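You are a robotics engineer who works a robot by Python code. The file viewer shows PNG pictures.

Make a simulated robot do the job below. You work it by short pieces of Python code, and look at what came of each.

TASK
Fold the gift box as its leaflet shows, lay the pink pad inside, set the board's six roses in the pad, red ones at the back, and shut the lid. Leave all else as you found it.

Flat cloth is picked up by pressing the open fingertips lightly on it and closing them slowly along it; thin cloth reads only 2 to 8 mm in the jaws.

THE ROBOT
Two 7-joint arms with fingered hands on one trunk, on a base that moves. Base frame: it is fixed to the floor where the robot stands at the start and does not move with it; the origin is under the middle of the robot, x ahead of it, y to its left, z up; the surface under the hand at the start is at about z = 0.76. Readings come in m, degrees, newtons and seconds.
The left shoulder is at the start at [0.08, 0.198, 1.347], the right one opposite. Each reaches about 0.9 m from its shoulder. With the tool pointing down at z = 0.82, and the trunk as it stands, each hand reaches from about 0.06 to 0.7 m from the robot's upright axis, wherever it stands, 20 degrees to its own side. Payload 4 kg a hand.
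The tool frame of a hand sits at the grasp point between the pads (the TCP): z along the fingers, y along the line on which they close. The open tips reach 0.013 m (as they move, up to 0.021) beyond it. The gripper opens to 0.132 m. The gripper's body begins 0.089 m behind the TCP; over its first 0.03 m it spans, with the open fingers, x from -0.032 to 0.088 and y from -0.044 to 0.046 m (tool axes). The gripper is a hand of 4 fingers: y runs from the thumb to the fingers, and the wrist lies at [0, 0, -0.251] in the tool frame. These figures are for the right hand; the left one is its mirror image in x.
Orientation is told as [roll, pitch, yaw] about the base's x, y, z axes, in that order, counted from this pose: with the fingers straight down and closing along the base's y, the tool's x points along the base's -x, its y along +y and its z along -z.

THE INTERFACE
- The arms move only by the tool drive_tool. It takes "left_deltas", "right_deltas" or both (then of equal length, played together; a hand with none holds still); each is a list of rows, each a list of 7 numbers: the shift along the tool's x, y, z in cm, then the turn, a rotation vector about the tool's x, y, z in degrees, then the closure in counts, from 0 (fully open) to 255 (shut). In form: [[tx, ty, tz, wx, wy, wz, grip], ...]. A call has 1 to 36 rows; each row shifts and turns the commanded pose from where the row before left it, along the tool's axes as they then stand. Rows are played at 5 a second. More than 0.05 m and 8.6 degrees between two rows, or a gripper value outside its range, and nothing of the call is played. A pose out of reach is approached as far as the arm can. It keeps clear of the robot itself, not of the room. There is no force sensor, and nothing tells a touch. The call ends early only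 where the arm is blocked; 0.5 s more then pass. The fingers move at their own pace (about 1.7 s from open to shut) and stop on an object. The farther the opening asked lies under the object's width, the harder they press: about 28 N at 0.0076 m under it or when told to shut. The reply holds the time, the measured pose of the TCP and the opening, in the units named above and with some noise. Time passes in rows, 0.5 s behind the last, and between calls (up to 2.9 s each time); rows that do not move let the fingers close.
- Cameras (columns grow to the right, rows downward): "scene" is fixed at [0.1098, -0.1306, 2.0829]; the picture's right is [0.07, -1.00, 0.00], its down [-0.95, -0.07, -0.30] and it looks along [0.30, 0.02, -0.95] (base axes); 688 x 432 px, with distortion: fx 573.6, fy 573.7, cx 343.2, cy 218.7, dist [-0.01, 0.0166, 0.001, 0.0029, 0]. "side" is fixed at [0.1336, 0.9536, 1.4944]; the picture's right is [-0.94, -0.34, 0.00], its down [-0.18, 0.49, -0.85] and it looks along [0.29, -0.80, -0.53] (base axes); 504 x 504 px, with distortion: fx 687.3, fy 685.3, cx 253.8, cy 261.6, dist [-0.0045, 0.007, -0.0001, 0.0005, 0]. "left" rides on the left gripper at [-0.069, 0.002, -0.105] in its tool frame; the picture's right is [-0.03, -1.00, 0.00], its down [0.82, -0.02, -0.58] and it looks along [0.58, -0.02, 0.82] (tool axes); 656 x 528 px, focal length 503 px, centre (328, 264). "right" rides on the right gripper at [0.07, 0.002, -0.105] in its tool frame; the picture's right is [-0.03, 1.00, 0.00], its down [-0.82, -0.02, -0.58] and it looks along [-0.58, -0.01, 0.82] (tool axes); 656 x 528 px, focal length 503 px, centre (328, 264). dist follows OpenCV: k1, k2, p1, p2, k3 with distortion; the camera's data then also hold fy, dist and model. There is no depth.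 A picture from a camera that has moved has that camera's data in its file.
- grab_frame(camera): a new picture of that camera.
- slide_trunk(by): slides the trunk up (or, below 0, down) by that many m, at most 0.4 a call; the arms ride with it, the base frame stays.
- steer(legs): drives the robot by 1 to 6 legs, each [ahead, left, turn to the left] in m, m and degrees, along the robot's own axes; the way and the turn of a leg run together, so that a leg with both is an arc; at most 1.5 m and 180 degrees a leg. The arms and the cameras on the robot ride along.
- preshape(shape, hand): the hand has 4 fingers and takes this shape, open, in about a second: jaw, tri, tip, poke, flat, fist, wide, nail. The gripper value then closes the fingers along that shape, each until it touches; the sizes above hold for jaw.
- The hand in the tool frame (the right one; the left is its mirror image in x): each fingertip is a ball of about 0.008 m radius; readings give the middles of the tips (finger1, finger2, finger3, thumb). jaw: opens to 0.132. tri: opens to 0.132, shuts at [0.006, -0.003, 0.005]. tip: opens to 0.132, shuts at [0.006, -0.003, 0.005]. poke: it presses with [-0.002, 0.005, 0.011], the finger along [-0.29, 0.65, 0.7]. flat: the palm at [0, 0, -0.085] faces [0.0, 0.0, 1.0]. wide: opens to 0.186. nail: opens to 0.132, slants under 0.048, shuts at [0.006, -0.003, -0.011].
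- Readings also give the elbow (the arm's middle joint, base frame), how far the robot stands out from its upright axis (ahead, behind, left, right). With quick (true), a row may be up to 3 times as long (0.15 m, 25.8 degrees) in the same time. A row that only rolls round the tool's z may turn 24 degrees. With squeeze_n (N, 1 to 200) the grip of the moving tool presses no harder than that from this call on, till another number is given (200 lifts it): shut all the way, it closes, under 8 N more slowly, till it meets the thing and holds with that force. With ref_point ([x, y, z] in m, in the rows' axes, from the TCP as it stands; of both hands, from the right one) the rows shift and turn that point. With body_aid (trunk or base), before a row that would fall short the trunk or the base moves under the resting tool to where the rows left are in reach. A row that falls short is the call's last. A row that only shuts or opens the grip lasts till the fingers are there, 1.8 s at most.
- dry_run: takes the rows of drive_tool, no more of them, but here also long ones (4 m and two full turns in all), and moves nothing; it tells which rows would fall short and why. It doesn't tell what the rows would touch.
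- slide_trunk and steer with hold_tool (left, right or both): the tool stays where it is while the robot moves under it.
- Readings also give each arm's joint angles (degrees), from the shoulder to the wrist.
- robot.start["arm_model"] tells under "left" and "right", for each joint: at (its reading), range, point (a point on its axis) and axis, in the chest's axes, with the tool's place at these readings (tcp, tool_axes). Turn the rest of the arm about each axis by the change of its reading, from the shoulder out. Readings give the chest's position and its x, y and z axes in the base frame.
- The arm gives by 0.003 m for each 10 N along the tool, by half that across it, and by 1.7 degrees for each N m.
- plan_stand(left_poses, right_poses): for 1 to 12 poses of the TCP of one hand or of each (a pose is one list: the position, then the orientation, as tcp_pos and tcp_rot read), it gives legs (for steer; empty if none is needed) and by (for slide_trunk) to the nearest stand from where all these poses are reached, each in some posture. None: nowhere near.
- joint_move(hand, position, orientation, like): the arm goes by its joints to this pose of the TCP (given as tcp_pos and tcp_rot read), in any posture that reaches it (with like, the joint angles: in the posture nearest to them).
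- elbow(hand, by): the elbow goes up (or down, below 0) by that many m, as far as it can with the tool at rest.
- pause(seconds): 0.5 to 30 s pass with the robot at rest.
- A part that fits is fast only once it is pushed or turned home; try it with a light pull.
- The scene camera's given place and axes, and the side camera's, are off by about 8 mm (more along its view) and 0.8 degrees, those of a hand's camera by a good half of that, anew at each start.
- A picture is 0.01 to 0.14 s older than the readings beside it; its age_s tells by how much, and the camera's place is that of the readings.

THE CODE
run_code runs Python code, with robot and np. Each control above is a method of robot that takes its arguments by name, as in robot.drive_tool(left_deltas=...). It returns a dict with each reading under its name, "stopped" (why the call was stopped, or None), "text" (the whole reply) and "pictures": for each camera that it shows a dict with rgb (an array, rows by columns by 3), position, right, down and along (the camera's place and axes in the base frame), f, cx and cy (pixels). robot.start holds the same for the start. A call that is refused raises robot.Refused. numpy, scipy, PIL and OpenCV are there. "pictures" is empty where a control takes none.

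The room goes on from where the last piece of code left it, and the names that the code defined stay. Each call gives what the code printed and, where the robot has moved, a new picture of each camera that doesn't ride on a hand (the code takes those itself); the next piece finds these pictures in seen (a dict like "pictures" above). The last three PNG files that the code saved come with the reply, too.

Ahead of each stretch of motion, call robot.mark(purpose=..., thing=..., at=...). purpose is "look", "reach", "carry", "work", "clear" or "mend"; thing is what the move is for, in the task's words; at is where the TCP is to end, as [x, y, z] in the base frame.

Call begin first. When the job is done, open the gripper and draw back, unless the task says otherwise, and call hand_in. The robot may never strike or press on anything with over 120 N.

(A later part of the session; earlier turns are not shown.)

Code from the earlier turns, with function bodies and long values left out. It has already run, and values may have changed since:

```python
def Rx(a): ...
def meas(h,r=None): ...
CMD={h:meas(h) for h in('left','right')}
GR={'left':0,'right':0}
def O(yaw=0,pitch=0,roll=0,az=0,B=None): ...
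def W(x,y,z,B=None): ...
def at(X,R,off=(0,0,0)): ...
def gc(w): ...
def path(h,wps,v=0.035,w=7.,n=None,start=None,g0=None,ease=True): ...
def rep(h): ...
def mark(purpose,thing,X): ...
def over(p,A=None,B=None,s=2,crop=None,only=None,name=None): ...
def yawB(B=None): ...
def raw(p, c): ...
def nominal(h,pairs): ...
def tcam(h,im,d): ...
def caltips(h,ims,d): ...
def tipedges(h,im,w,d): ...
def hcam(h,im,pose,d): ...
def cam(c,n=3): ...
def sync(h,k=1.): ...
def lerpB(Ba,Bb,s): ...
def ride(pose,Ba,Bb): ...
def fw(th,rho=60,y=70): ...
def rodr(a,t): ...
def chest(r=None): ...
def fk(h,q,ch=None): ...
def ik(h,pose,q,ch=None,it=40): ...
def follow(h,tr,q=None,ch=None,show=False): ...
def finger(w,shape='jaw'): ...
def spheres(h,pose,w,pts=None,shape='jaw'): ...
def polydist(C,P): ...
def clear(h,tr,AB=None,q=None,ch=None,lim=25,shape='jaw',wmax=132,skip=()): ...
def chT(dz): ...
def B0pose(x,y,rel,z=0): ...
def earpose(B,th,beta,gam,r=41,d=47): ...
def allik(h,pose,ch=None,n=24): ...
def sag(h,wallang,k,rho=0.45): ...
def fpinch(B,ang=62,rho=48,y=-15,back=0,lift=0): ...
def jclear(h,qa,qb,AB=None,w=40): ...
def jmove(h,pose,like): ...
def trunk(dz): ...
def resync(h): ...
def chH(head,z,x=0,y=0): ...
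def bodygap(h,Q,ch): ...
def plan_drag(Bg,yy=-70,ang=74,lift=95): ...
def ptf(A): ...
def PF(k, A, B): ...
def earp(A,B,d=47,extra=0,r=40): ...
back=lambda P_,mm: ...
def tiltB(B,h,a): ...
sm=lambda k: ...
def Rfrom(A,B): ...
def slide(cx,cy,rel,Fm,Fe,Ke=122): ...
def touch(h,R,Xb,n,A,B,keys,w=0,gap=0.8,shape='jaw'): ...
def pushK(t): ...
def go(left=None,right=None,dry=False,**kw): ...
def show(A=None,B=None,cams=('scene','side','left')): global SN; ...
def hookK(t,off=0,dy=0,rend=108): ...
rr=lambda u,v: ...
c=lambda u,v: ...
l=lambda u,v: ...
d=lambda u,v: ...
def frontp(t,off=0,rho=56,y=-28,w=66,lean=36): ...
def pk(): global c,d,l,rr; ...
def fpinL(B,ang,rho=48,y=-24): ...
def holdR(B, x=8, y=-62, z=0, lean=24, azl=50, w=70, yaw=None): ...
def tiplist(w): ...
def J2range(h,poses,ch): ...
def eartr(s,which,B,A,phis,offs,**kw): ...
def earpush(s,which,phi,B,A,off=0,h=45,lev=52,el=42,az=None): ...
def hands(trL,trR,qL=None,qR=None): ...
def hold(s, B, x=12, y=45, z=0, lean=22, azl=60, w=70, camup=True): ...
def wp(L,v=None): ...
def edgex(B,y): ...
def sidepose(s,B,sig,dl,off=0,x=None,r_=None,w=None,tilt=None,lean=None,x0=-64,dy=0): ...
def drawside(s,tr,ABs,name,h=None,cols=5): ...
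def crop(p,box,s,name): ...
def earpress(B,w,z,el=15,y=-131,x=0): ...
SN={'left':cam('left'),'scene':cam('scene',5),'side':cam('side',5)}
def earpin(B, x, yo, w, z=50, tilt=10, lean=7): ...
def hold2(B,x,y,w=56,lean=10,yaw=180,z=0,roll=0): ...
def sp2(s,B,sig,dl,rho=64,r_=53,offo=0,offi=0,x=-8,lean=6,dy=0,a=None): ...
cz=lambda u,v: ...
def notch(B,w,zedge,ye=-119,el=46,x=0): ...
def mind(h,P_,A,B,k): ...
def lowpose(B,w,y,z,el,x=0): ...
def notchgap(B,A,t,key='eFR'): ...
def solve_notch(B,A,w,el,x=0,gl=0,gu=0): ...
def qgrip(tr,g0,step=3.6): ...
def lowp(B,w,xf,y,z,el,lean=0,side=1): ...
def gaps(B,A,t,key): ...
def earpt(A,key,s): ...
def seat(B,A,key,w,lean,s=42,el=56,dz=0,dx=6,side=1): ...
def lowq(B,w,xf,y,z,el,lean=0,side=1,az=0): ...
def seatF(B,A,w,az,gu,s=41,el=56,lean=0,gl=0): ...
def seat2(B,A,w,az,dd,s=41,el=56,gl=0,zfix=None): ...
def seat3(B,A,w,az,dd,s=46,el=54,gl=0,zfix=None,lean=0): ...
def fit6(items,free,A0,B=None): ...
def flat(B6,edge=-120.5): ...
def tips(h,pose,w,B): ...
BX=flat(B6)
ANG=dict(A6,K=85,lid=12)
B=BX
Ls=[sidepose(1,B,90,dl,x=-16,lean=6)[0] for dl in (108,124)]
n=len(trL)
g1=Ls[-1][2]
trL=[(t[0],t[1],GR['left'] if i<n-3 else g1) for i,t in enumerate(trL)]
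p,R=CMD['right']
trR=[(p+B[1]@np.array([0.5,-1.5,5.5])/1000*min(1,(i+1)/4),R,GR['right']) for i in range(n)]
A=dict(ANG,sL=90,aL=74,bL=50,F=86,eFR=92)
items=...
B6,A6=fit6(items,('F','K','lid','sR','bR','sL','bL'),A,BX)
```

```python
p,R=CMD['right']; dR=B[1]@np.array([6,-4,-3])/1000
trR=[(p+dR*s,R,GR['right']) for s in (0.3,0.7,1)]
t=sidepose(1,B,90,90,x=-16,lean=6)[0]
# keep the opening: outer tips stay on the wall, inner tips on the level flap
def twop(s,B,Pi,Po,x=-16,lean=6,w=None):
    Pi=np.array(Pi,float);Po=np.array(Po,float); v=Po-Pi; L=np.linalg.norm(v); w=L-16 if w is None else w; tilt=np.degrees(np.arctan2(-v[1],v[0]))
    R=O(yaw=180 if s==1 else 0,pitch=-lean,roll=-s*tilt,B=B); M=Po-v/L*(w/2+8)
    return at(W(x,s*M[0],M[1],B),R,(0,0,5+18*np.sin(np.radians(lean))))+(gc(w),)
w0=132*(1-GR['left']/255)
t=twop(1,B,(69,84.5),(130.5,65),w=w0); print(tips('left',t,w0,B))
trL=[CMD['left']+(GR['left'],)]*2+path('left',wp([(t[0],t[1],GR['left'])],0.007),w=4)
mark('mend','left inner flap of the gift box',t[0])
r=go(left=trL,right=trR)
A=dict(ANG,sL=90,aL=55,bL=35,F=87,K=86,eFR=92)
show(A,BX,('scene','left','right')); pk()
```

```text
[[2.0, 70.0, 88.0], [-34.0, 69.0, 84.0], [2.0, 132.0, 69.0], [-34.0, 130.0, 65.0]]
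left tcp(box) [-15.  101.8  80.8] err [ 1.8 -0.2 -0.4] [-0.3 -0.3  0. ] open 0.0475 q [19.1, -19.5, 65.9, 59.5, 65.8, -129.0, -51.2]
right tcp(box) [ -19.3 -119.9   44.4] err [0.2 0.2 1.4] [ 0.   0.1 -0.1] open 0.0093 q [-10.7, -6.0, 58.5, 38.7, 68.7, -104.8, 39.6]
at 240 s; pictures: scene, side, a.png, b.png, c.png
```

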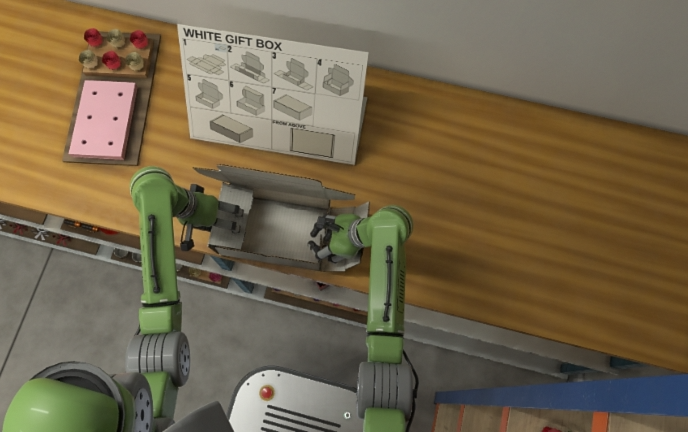

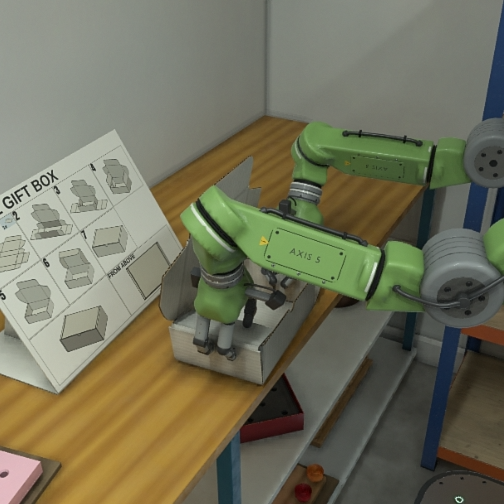

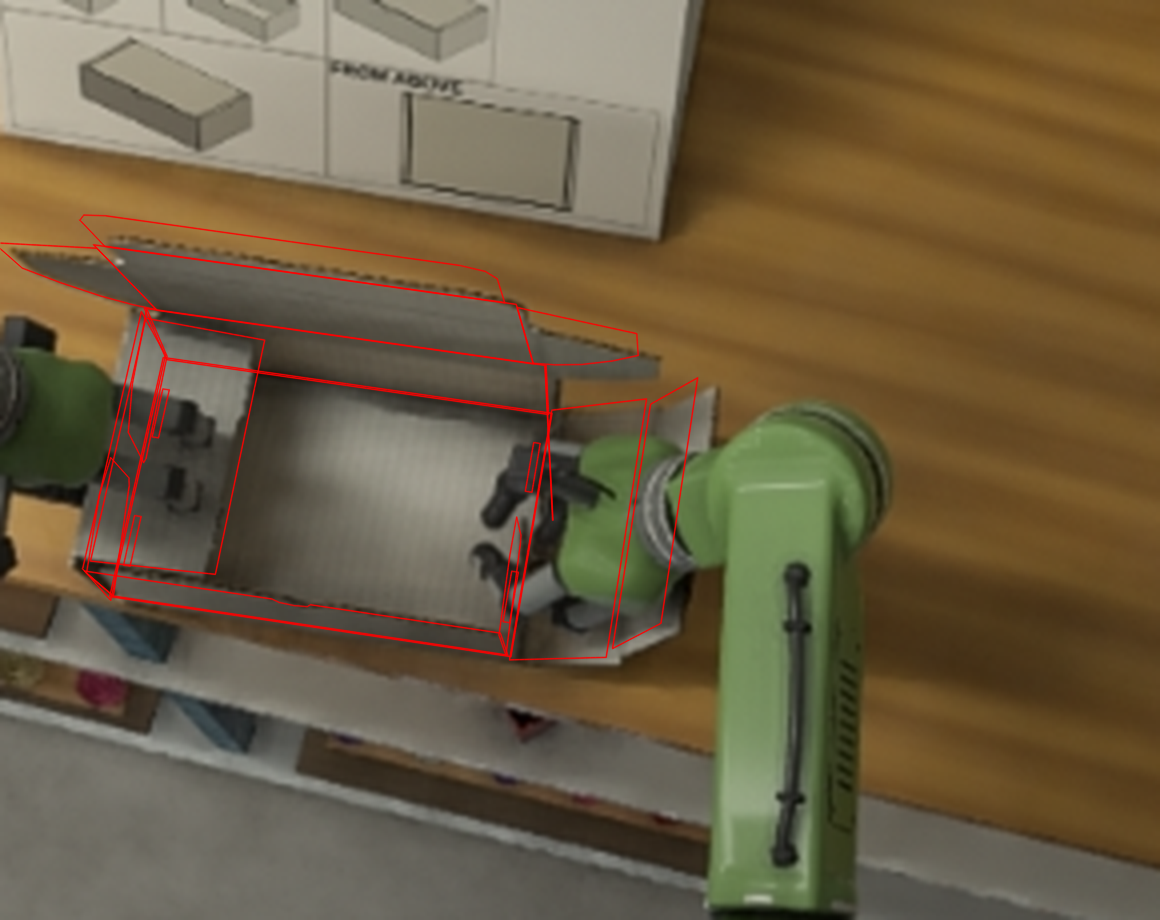

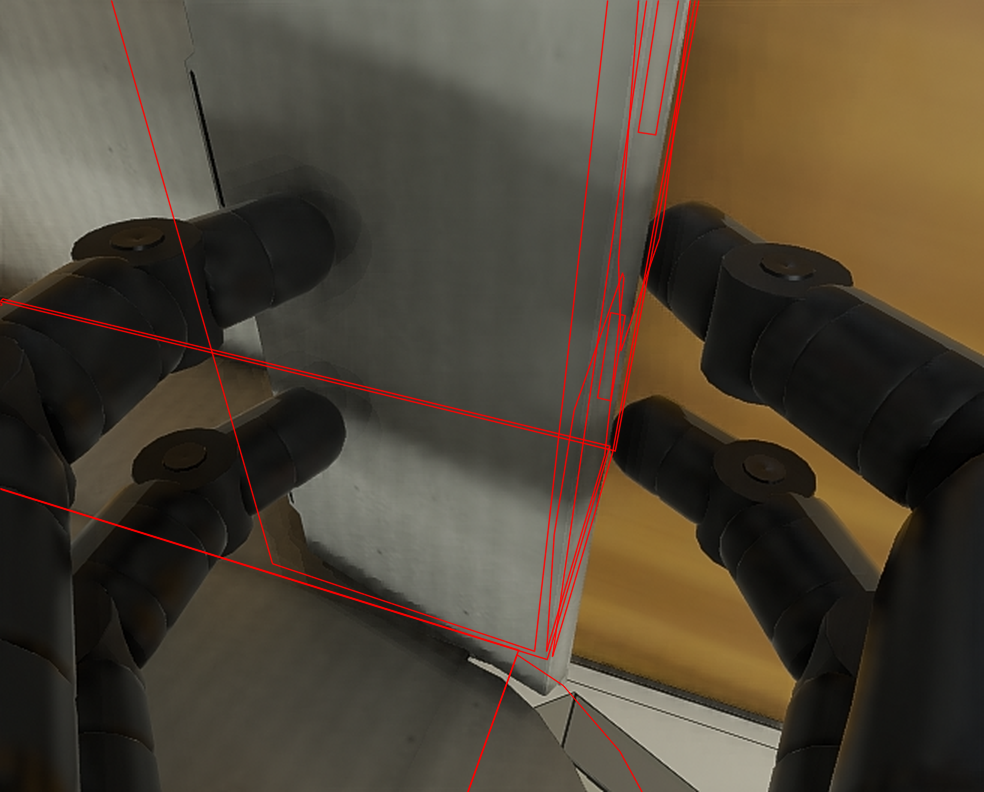

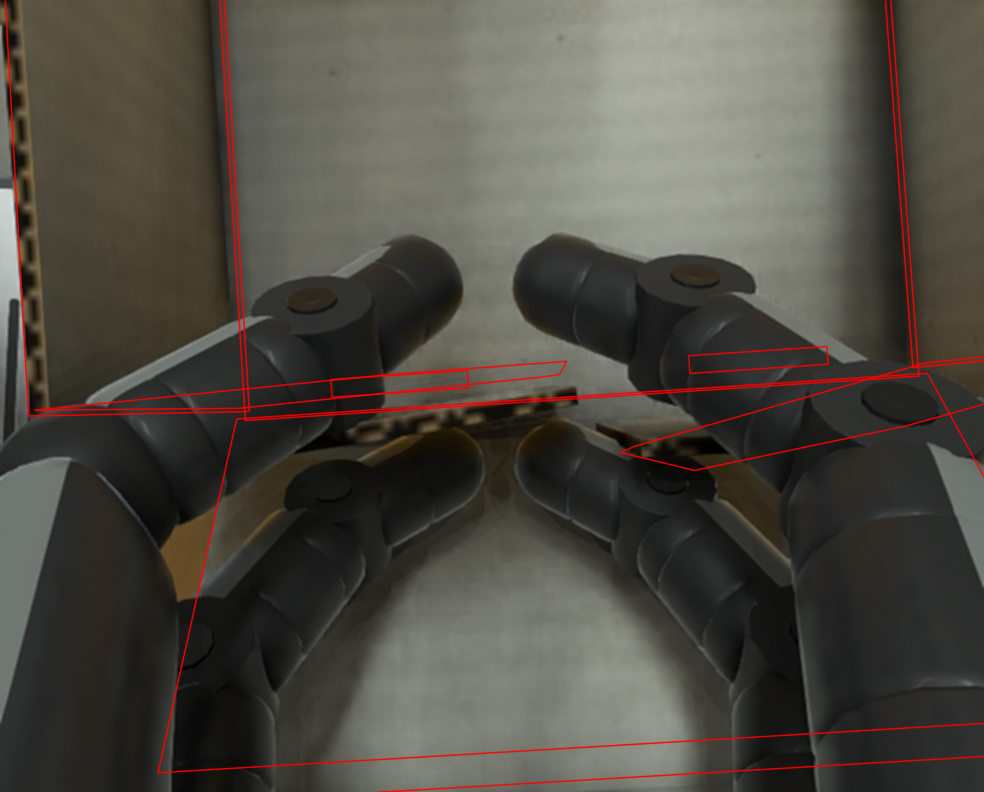

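```python
SN['side']=cam('side'); pk()
items=[(*rr(214,10),'floor',(0,3)),(*rr(230,295),'floor',(0,3)),(*rr(895,10),'floor',(1,2)),(*rr(914,355),'floor',(1,2)),
(*rr(16,10),'F',(7,8)),(*rr(38,400),'F',(7,8)),(*rr(577,395),'eFR',3),(*rr(350,435),'eFR',(4,5)),
(*c(121,260),'lid',2),(*c(535,326),'lid',3),(*c(718,387),'bR',2),(*c(620,664),'sR',3),(*c(256,341),'bL',2),(*c(203,571),'bL',3),(*c(76,563),'sL',3),
(*l(306,541),'bL',2),(*l(546,695),'bL',1),(*l(188,10),'bL',(2,3)),(*l(468,660),'lid',1),(*l(225,356),'floor',(1,2)),(*l(265,368),'floor',(1,2))]
B6,A6=fit6(items,('F','K','lid','eFR','sR','bR','sL','bL'),A,BX)
show(A6,B6,('scene','left','side')); pk()
```

```text
shift [-0.3 -8.2  3.9] rot [ 1.8  0.6 -0.4] {'F': np.float64(89.2), 'K': np.float64(86.6), 'lid': np.float64(15.3), 'eFR': np.float64(95.7), 'sR': np.float64(38.3), 'bR': np.float64(11.6), 'sL': np.float64(78.7), 'bL': np.float64(57.1)} res [1.1 0.2 0.2 1.  0.9 1.3 0.4 0.2 1.1 1.8 0.9 0.8 0.3 0.9 1.1 3.9 7.5 0.1
 0.1 2.9 2.4]
floor corners z [ 0.9 -0.6  6.9  8.4]
at 240 s; pictures: a.png, b.png, c.png
```

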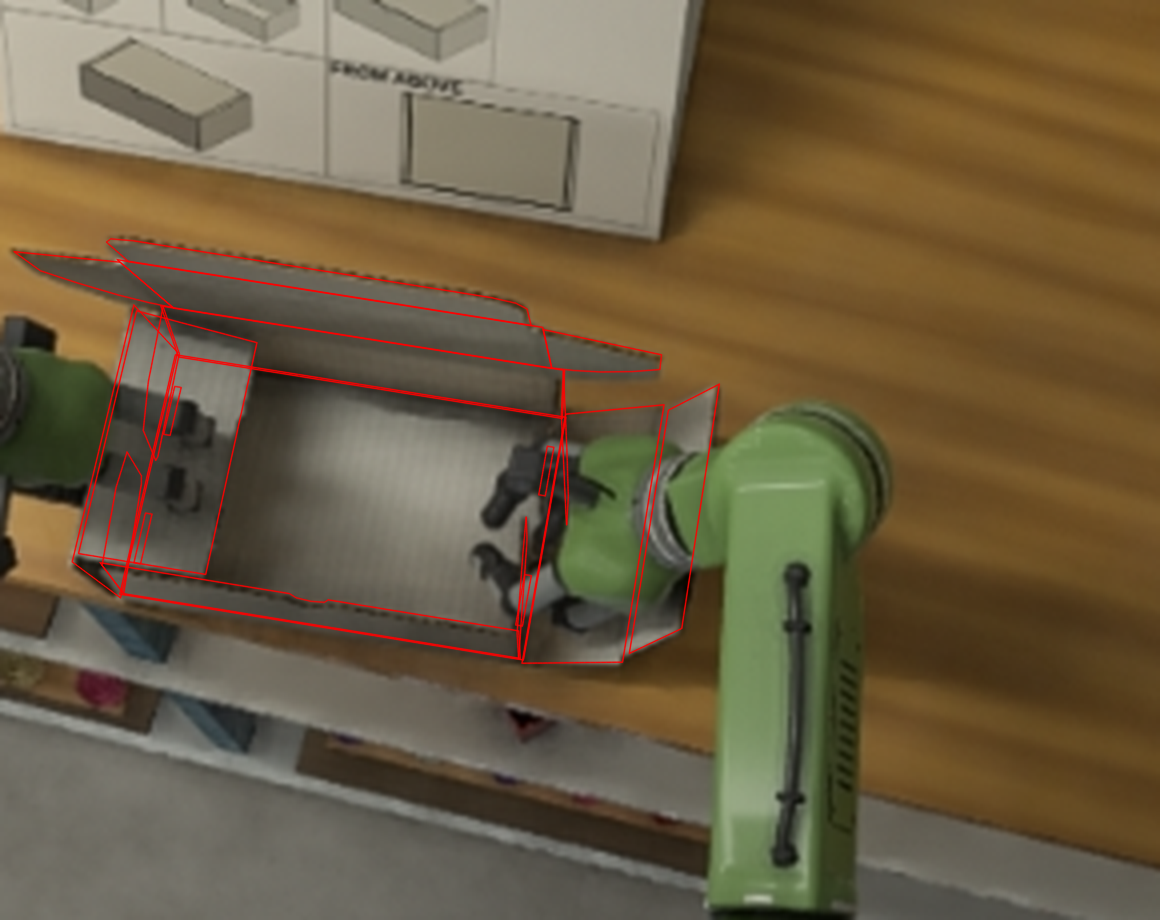

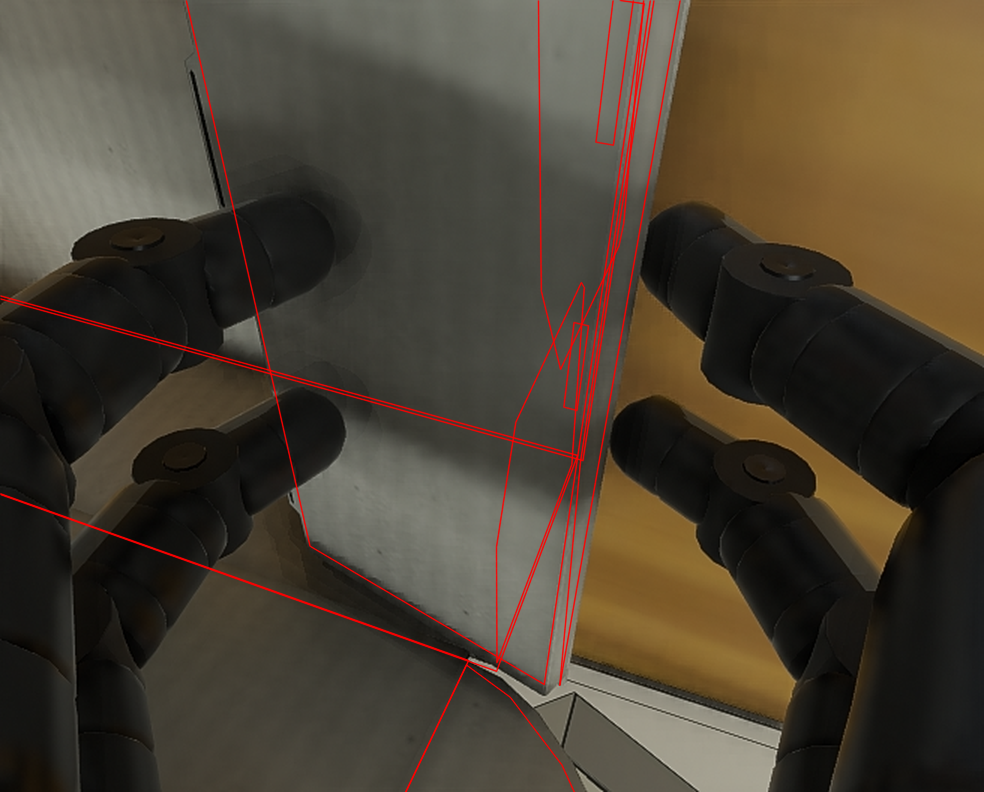

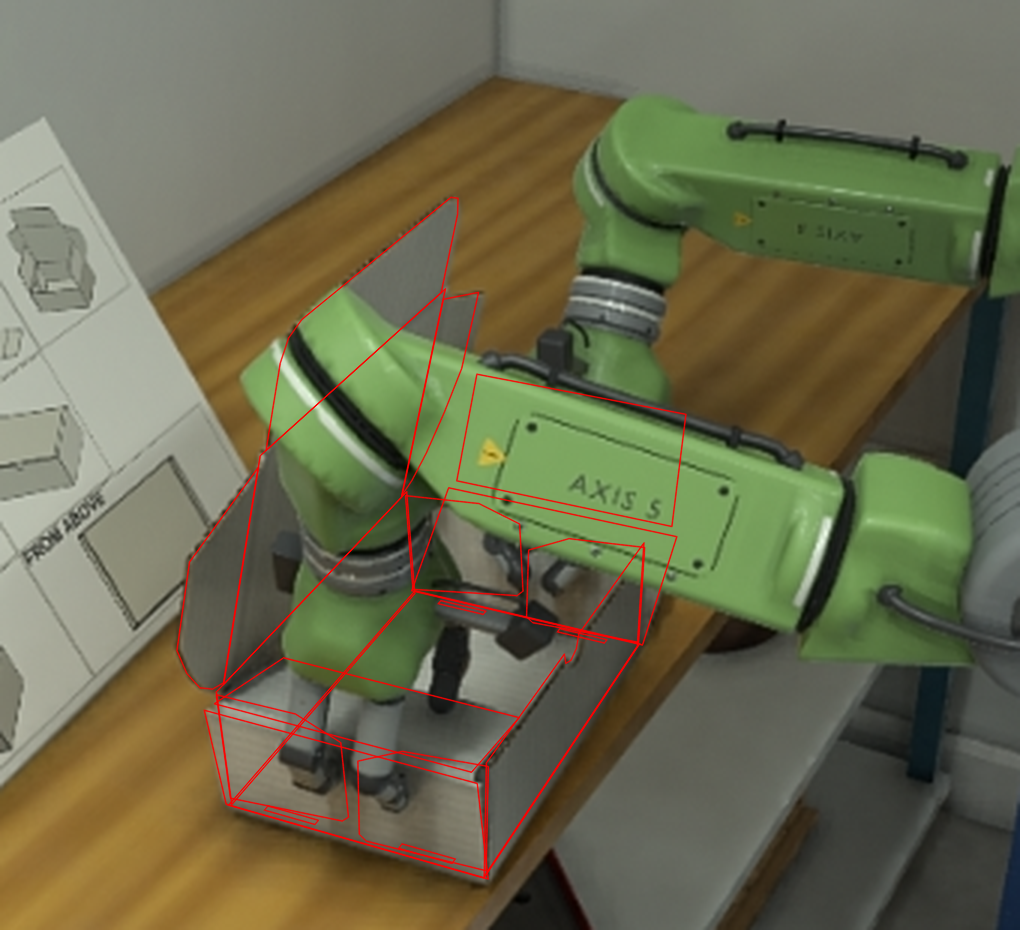

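```python
BX=flat(B6); ANG=dict(A6,K=88,lid=13); B=BX; print(tips('left',meas('left'),w0,B6))
sync('left')
t=twop(1,B6,(68,80),(128.5,60),w=w0); print(tips('left',t,w0,B6))
trL=path('left',wp([(t[0],t[1],GR['left'])],0.004),w=3)
p,R=CMD['right']; trR=[(p+B[1]@np.array([0,0.5,-1.5])/1000,R,GR['right'])]
mark('work','left side wall of the gift box',t[0])
r=go(left=trL,right=trR)
A=dict(ANG,sL=90,aL=60,bL=38)
show(A,B6,('scene','left','side')); pk()
```

```text
[[2.0, 81.0, 81.0], [-33.0, 80.0, 77.0], [2.0, 142.0, 60.0], [-34.0, 140.0, 56.0]]
[[2.0, 69.0, 84.0], [-34.0, 68.0, 80.0], [2.0, 130.0, 64.0], [-34.0, 128.0, 60.0]]
left tcp(box) [-15.8  96.2  84.9] err [ 0.1 -1.5  1.2] [-0.4 -0.5  0.1] open 0.0486 q [16.7, -20.6, 67.0, 60.2, 64.6, -129.2, -48.9]
right tcp(box) [ -19.2 -111.9   41.4] err [-0.8 -0.3 -0.1] [ 0.   0.1 -0.1] open 0.0098 q [-10.7, -5.9, 58.2, 38.7, 68.6, -104.4, 39.2]
at 242 s; pictures: scene, side, a.png, b.png, c.png
```

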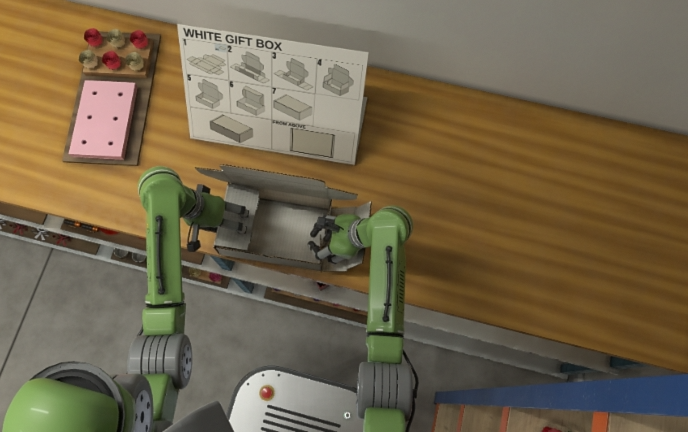

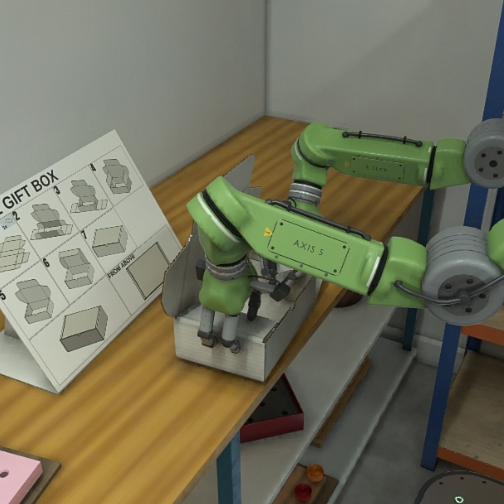

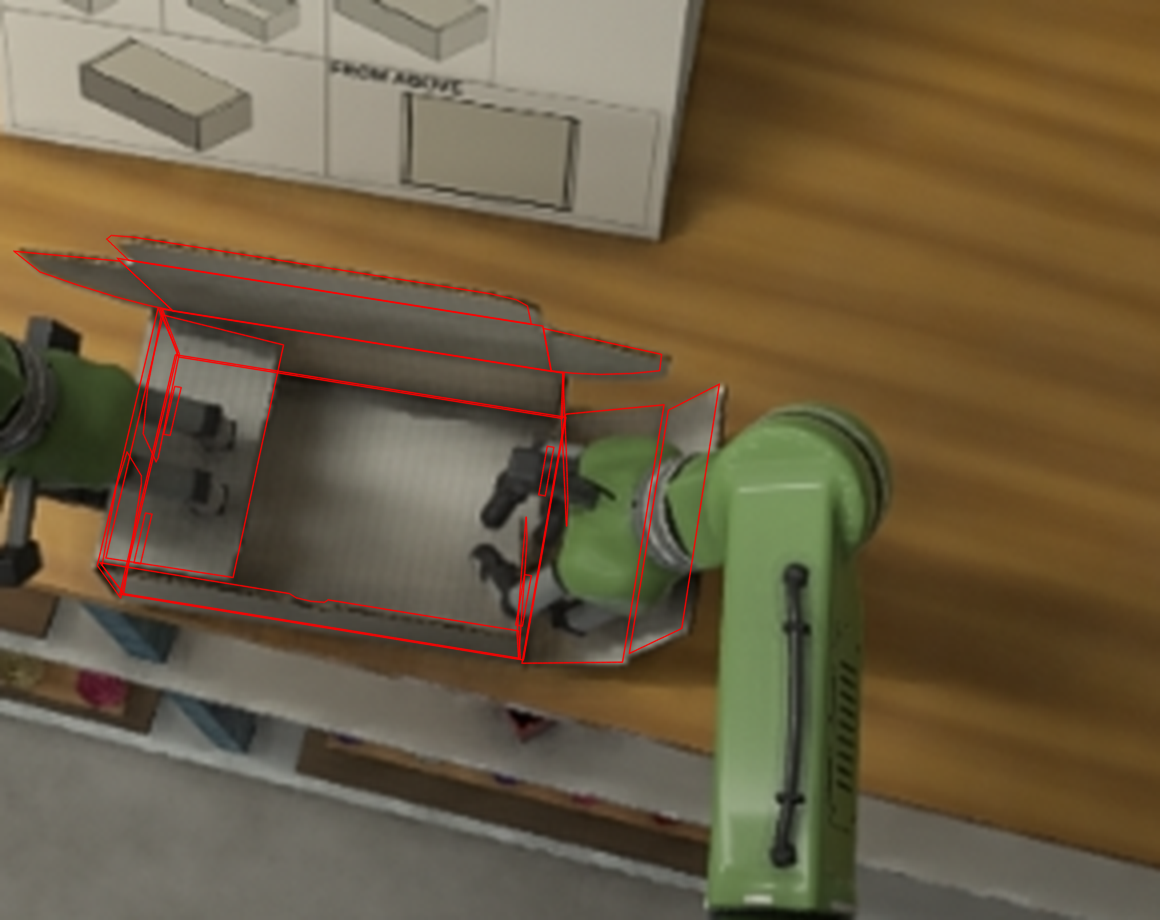

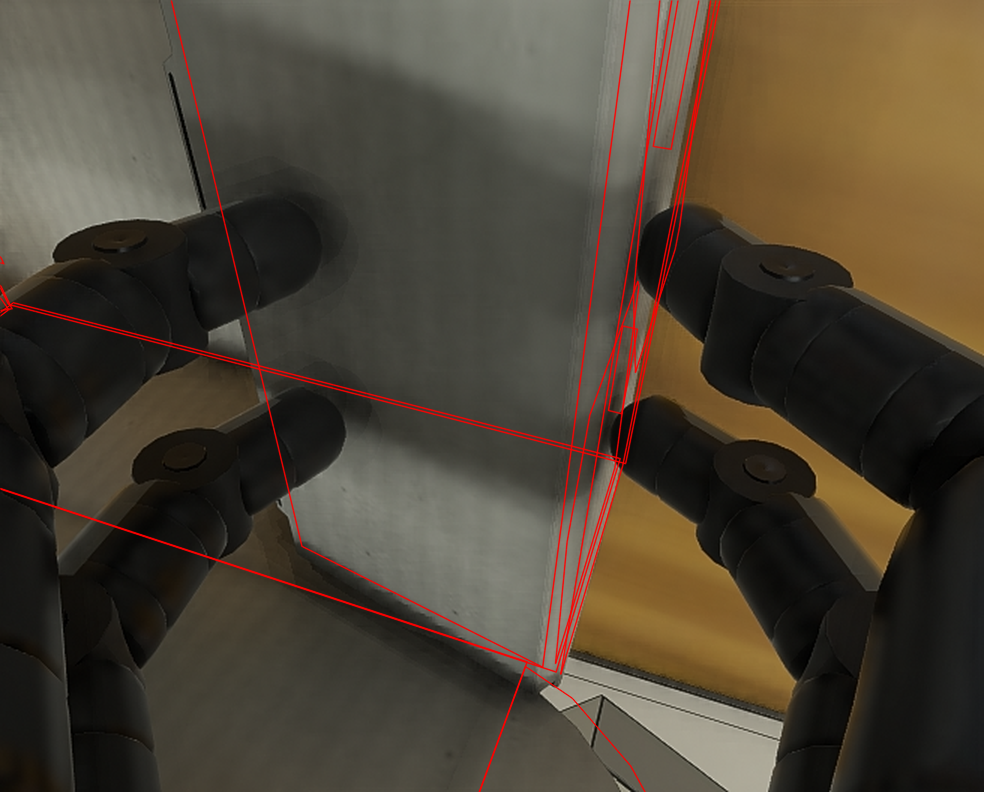

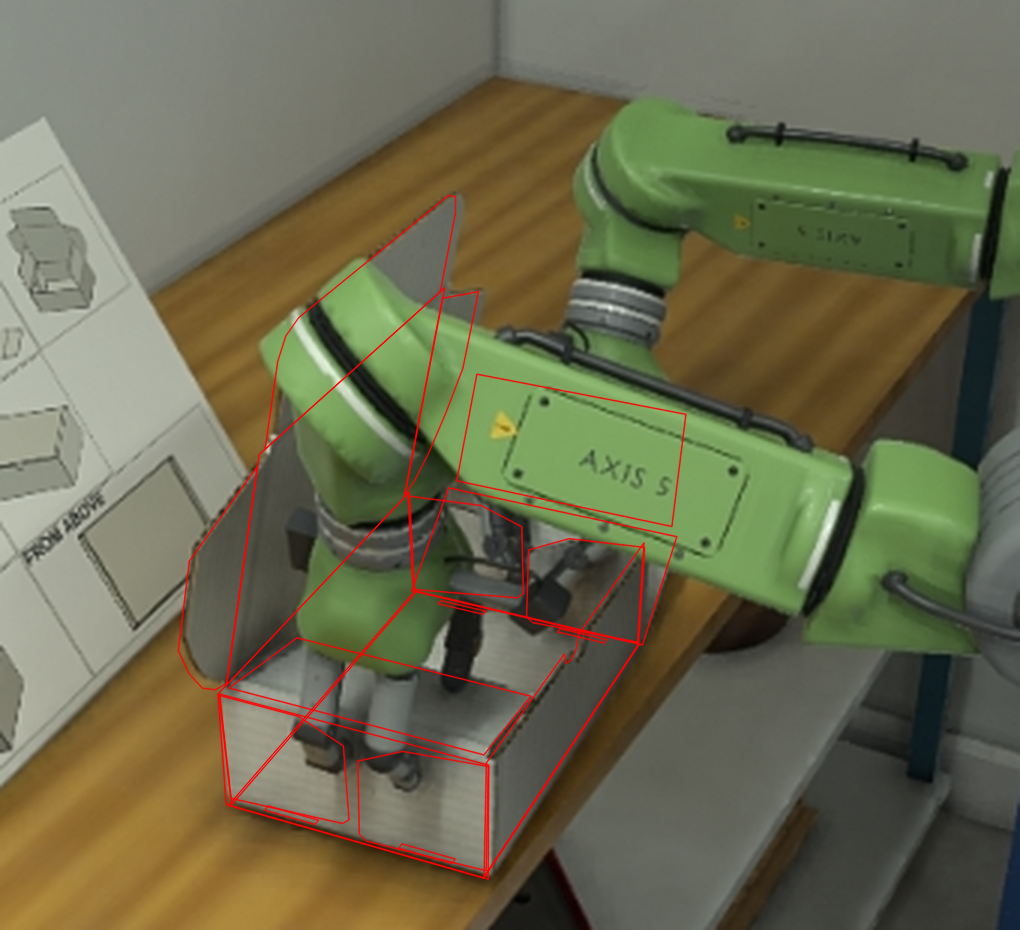

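```python
Bf=[B6[0]+B6[1]@np.array([0,-2.5,0])/1000,B6[1]]; BX=flat(Bf); B=BX
Bh=[(Bf[0]+B[0])/2,B[1]@Rx(0.9)]
t1=twop(1,Bf,(66,70),(130,57),w=w0)
t2=sidepose(1,Bh,90,124,x=-16,lean=6)[0]
trL=path('left',wp([(t1[0],t1[1],GR['left']),(t2[0],t2[1],GR['left'])],0.006),w=3.5); print(len(trL))
mark('work','left inner flap of the gift box',t2[0])
r=go(left=trL); rep('right')
A=dict(ANG,sL=90,aL=74,bL=50)
show(A,Bh,('scene','left','side')); pk()
```

```text
7
left tcp(box) [-17.4  96.7  64.4] err [-0.7 -1.3  3.5] [-0.7 -0.4  0.1] open 0.0465 q [8.8, -21.1, 63.1, 64.4, 48.9, -124.5, -48.1]
right tcp(box) [ -19.2 -109.3   41.4] err [-0.8 -0.2 -0.1] [-0.1  0.  -0.1] open 0.0098 q [-10.8, -5.9, 58.2, 38.7, 68.4, -104.3, 39.3]
at 243 s; pictures: scene, side, a.png, b.png, c.png
```

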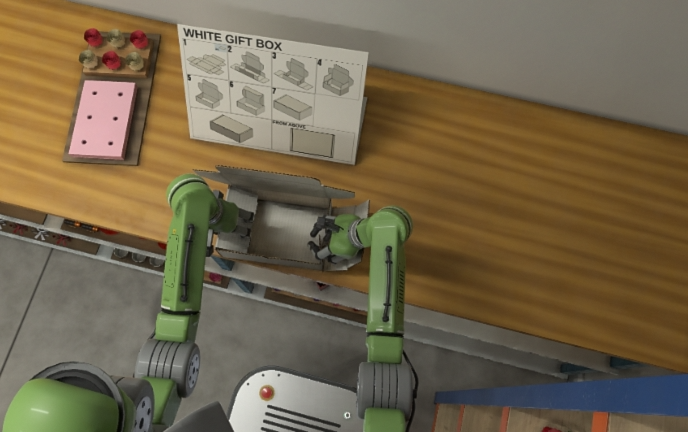

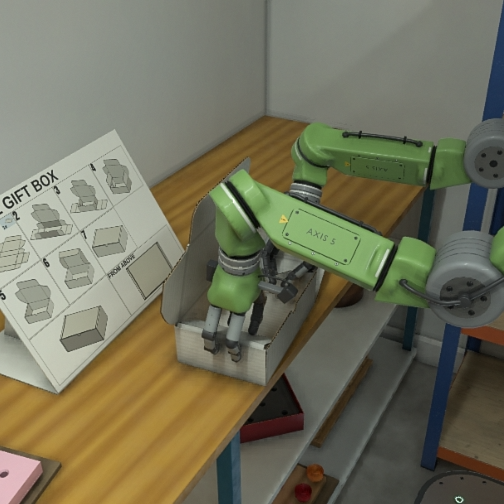

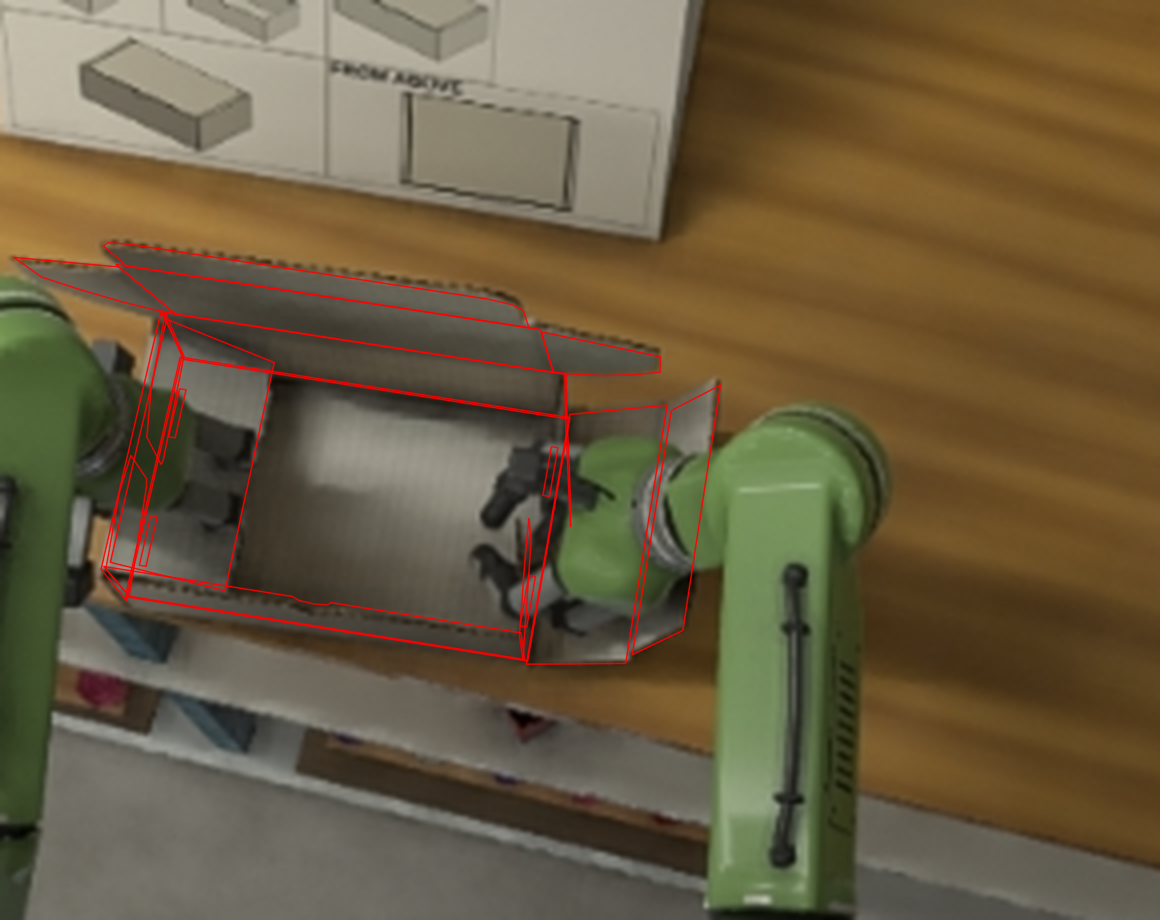

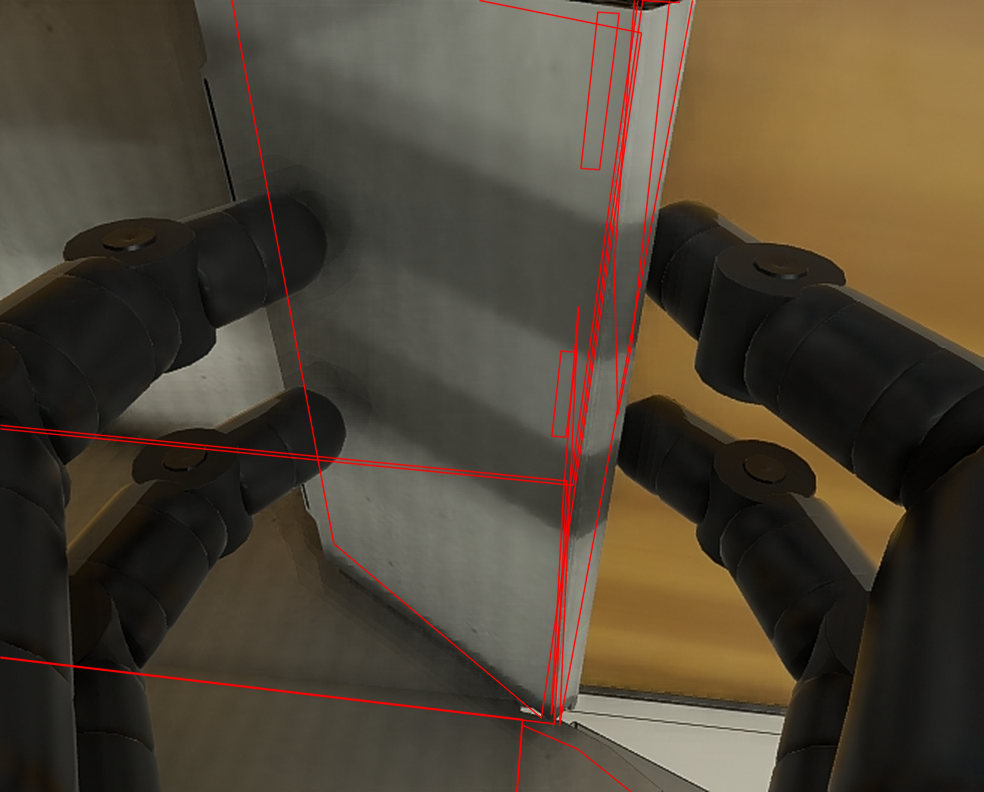

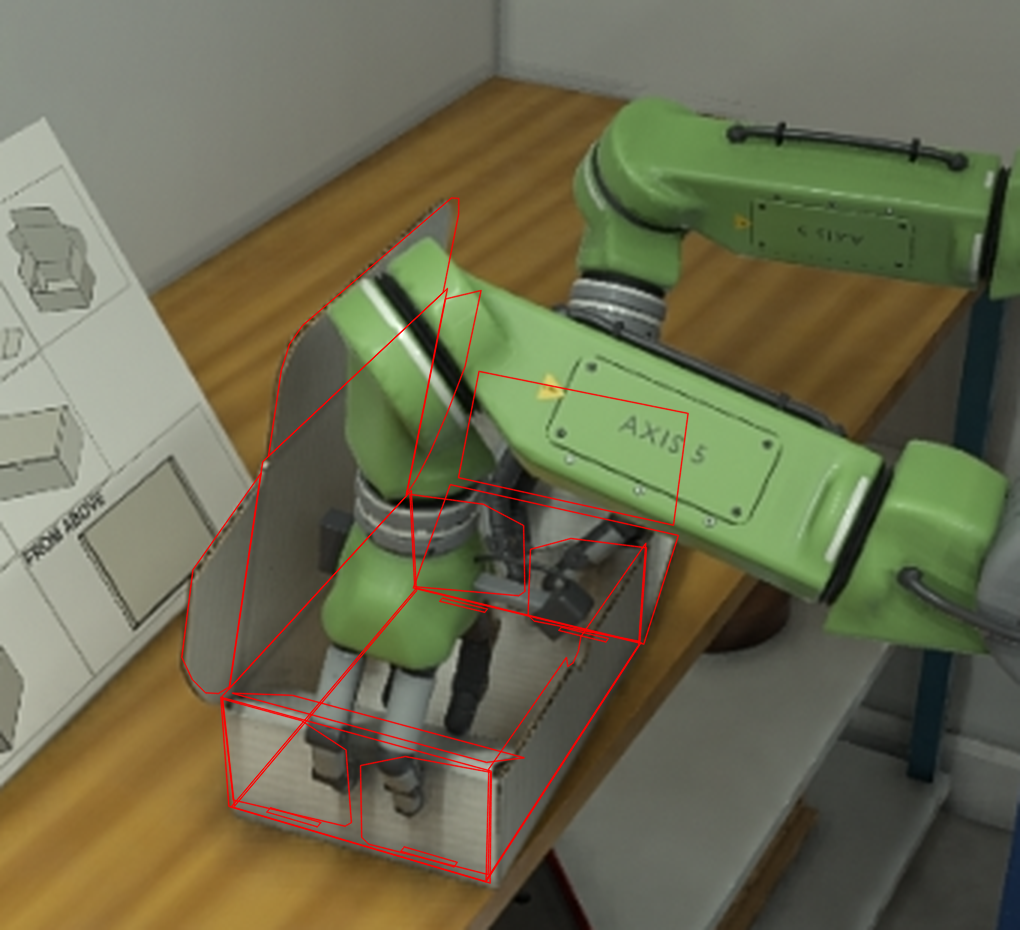

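```python
t2=sidepose(1,B,90,134,x=-16,lean=6)[0]; t3=sidepose(1,B,90,144,x=-16,lean=6)[0]
trL=path('left',wp([t2,t3],0.006),w=3.5); trL=qgrip(trL,GR['left'],4.5); print(len(trL),[round(132*(1-t[2]/255)) for t in trL])
Q=clear('left',trL,(dict(A,K=88),B),lim=12,skip=('sL','bL'))
mark('work','left inner flap of the gift box',t3[0])
r=go(left=trL[:2])
e=(meas('left')[0]-CMD['left'][0])[2]*1000
if e<7.5: r=go(left=trL[2:])
rep('right')
A=dict(ANG,sL=90,aL=86,bL=58)
show(A,B,('scene','left','side')); pk()
```

```text
5 [48, 48, 43, 43, 38]
left maxerr 0.1 at 3 margins [ 99.  46.  33.  61. 116.  40. 122.] end [   7.  -19.   59.   64.   42. -121.  -50.] maxstep 2.0
   {'eFL/fing': (0, 4), 'eFL/tip': (1, 0), 'eKL/tip': (8, 4), 'eKL/fing': (8, 4)}
left tcp(box) [-17.9  99.7  55.8] err [-1.1  0.2  1.3] [-0.5 -0.4  0.1] open 0.0474 q [8.5, -20.8, 61.8, 64.6, 47.0, -123.0, -49.1]
left tcp(box) [-18.7 101.8  45.7] err [-2.  -1.5  2.1] [-0.5 -0.6  0.3] open 0.0263 q [7.1, -20.2, 59.8, 64.7, 42.7, -120.9, -49.5]
right tcp(box) [ -19.4 -109.7   41.4] err [-1.  -0.6 -0.1] [ 0.   0.1 -0.2] open 0.0098 q [-10.7, -5.9, 58.1, 38.6, 68.5, -104.4, 39.2]
at 246 s; pictures: scene, side, a.png, b.png, c.png
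```

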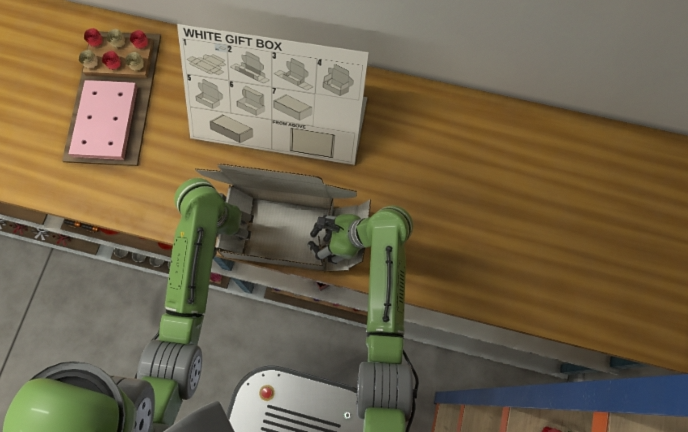

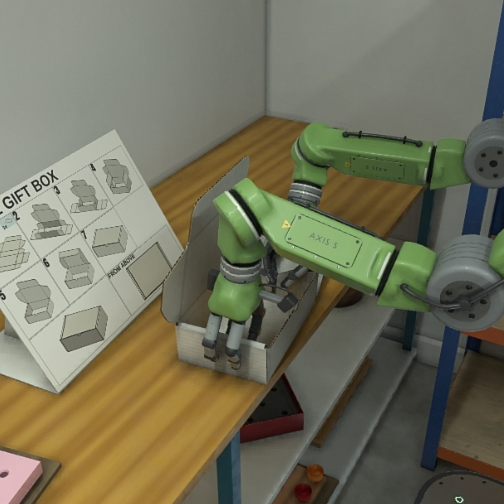

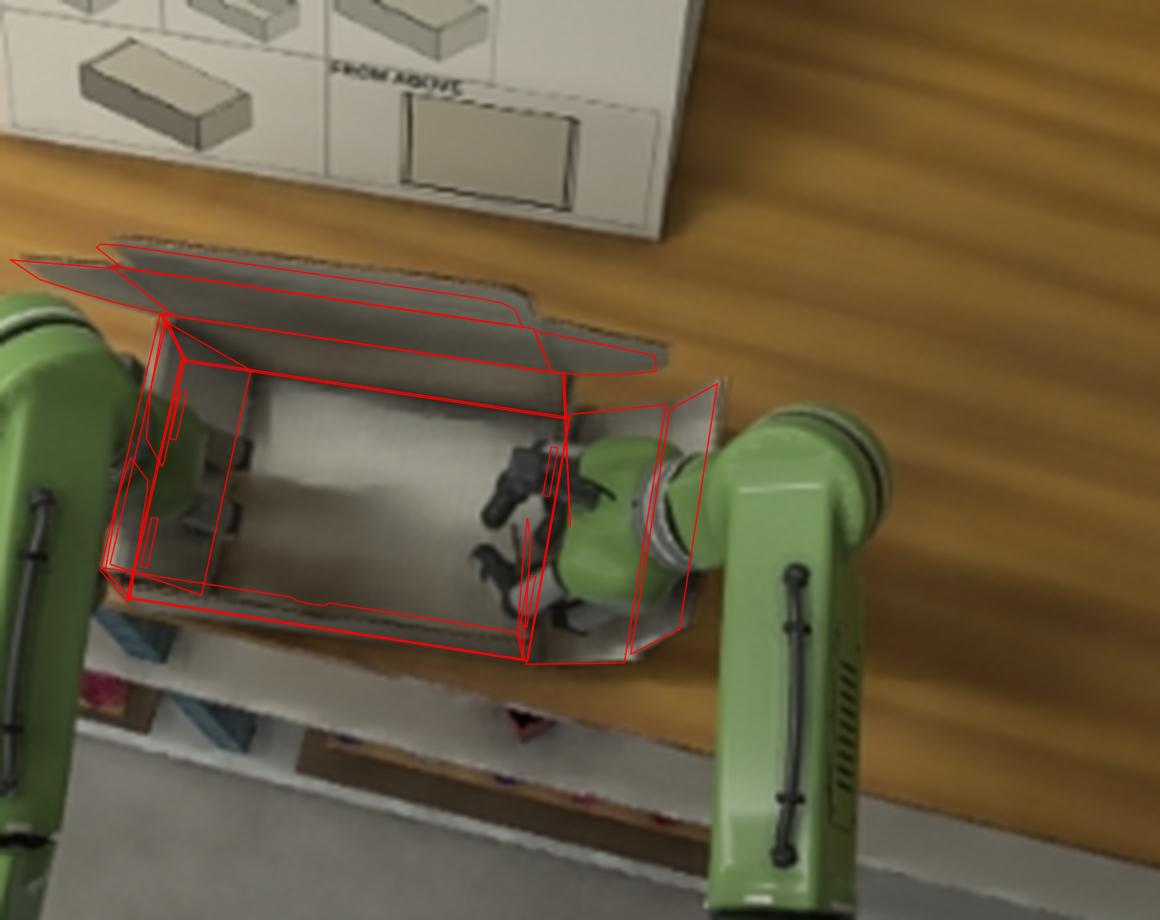

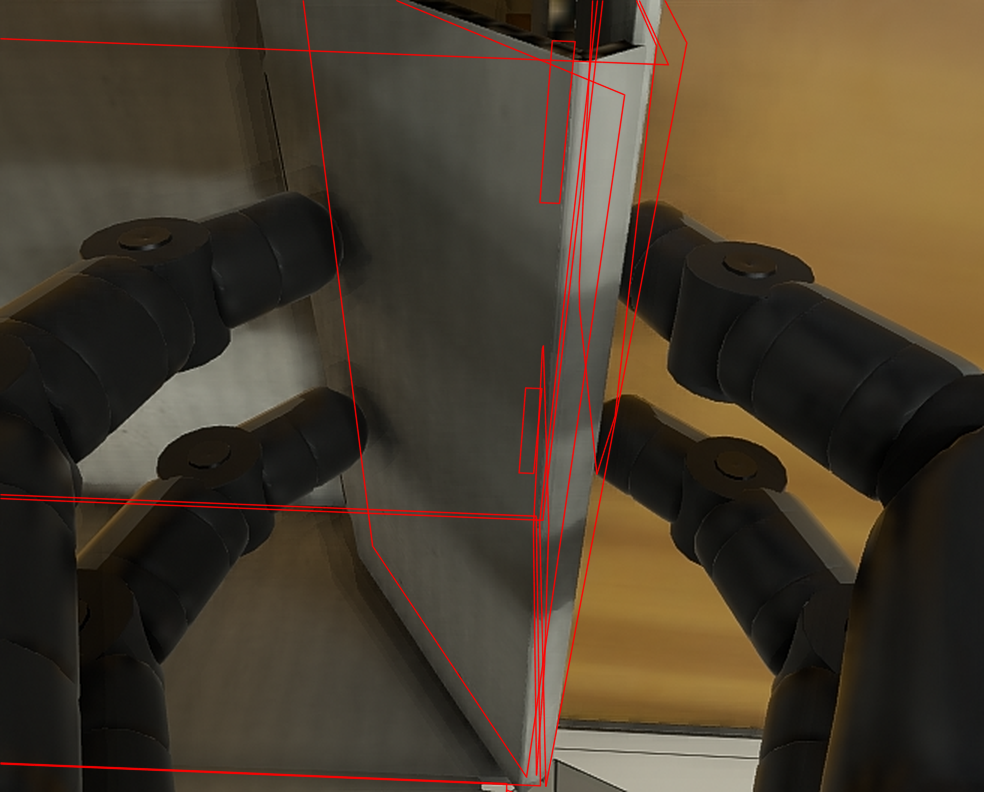

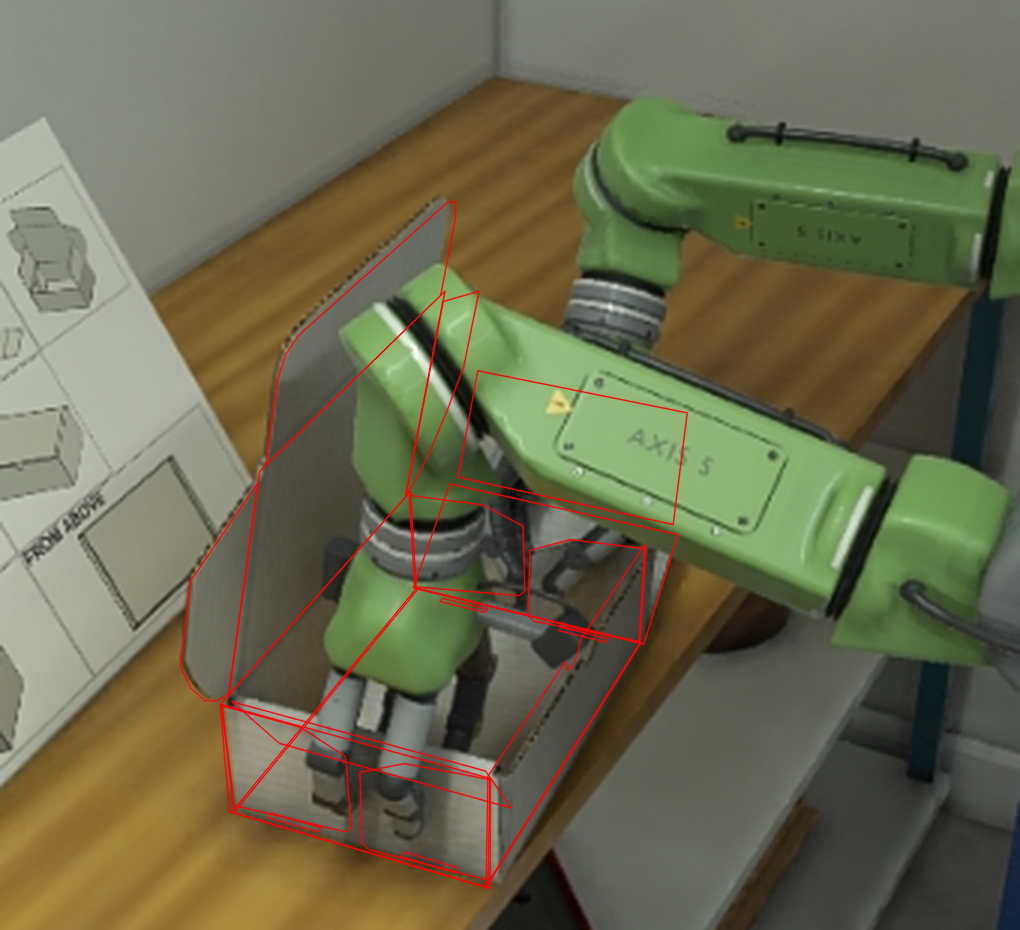

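```python
BX=[B[0]+B[1]@np.array([0,-3,0])/1000,B[1]]; B=BX
t3=sidepose(1,B,90,160,x=-16,lean=5)[0]; t4=sidepose(1,B,90,180,x=-16,lean=4)[0]
t4=(t4[0]+[0,0,0.003],t4[1],255.)
trL=path('left',wp([(t3[0]+[0,0,0.002],t3[1],GR['left']),(t4[0],t4[1],GR['left'])],0.006),w=3.5,n=5)
trL=[(t[0],t[1],GR['left'] if i<1 else 255.) for i,t in enumerate(trL)]
trL+=[trL[-1]]*2
mark('work','left inner flap of the gift box',t4[0])
r=go(left=trL,squeeze_n=18)
rep('right')
A=dict(ANG,sL=90,aL=90,bL=90,F=84,K=86)
show(A,B,('scene','left','side')); pk()
```

```text
left tcp(box) [-18.  116.   31.1] err [-1.7 -1.7  1.5] [-0.5 -0.4  0.2] open 0.0183 q [8.3, -17.7, 57.9, 61.8, 42.0, -120.6, -51.3]
right tcp(box) [ -19.2 -106.4   41.5] err [-0.8 -0.3 -0. ] [-0.1  0.  -0.1] open 0.0098 q [-10.8, -5.9, 58.2, 38.7, 68.4, -104.4, 39.3]
at 248 s; pictures: scene, side, a.png, b.png, c.png
```

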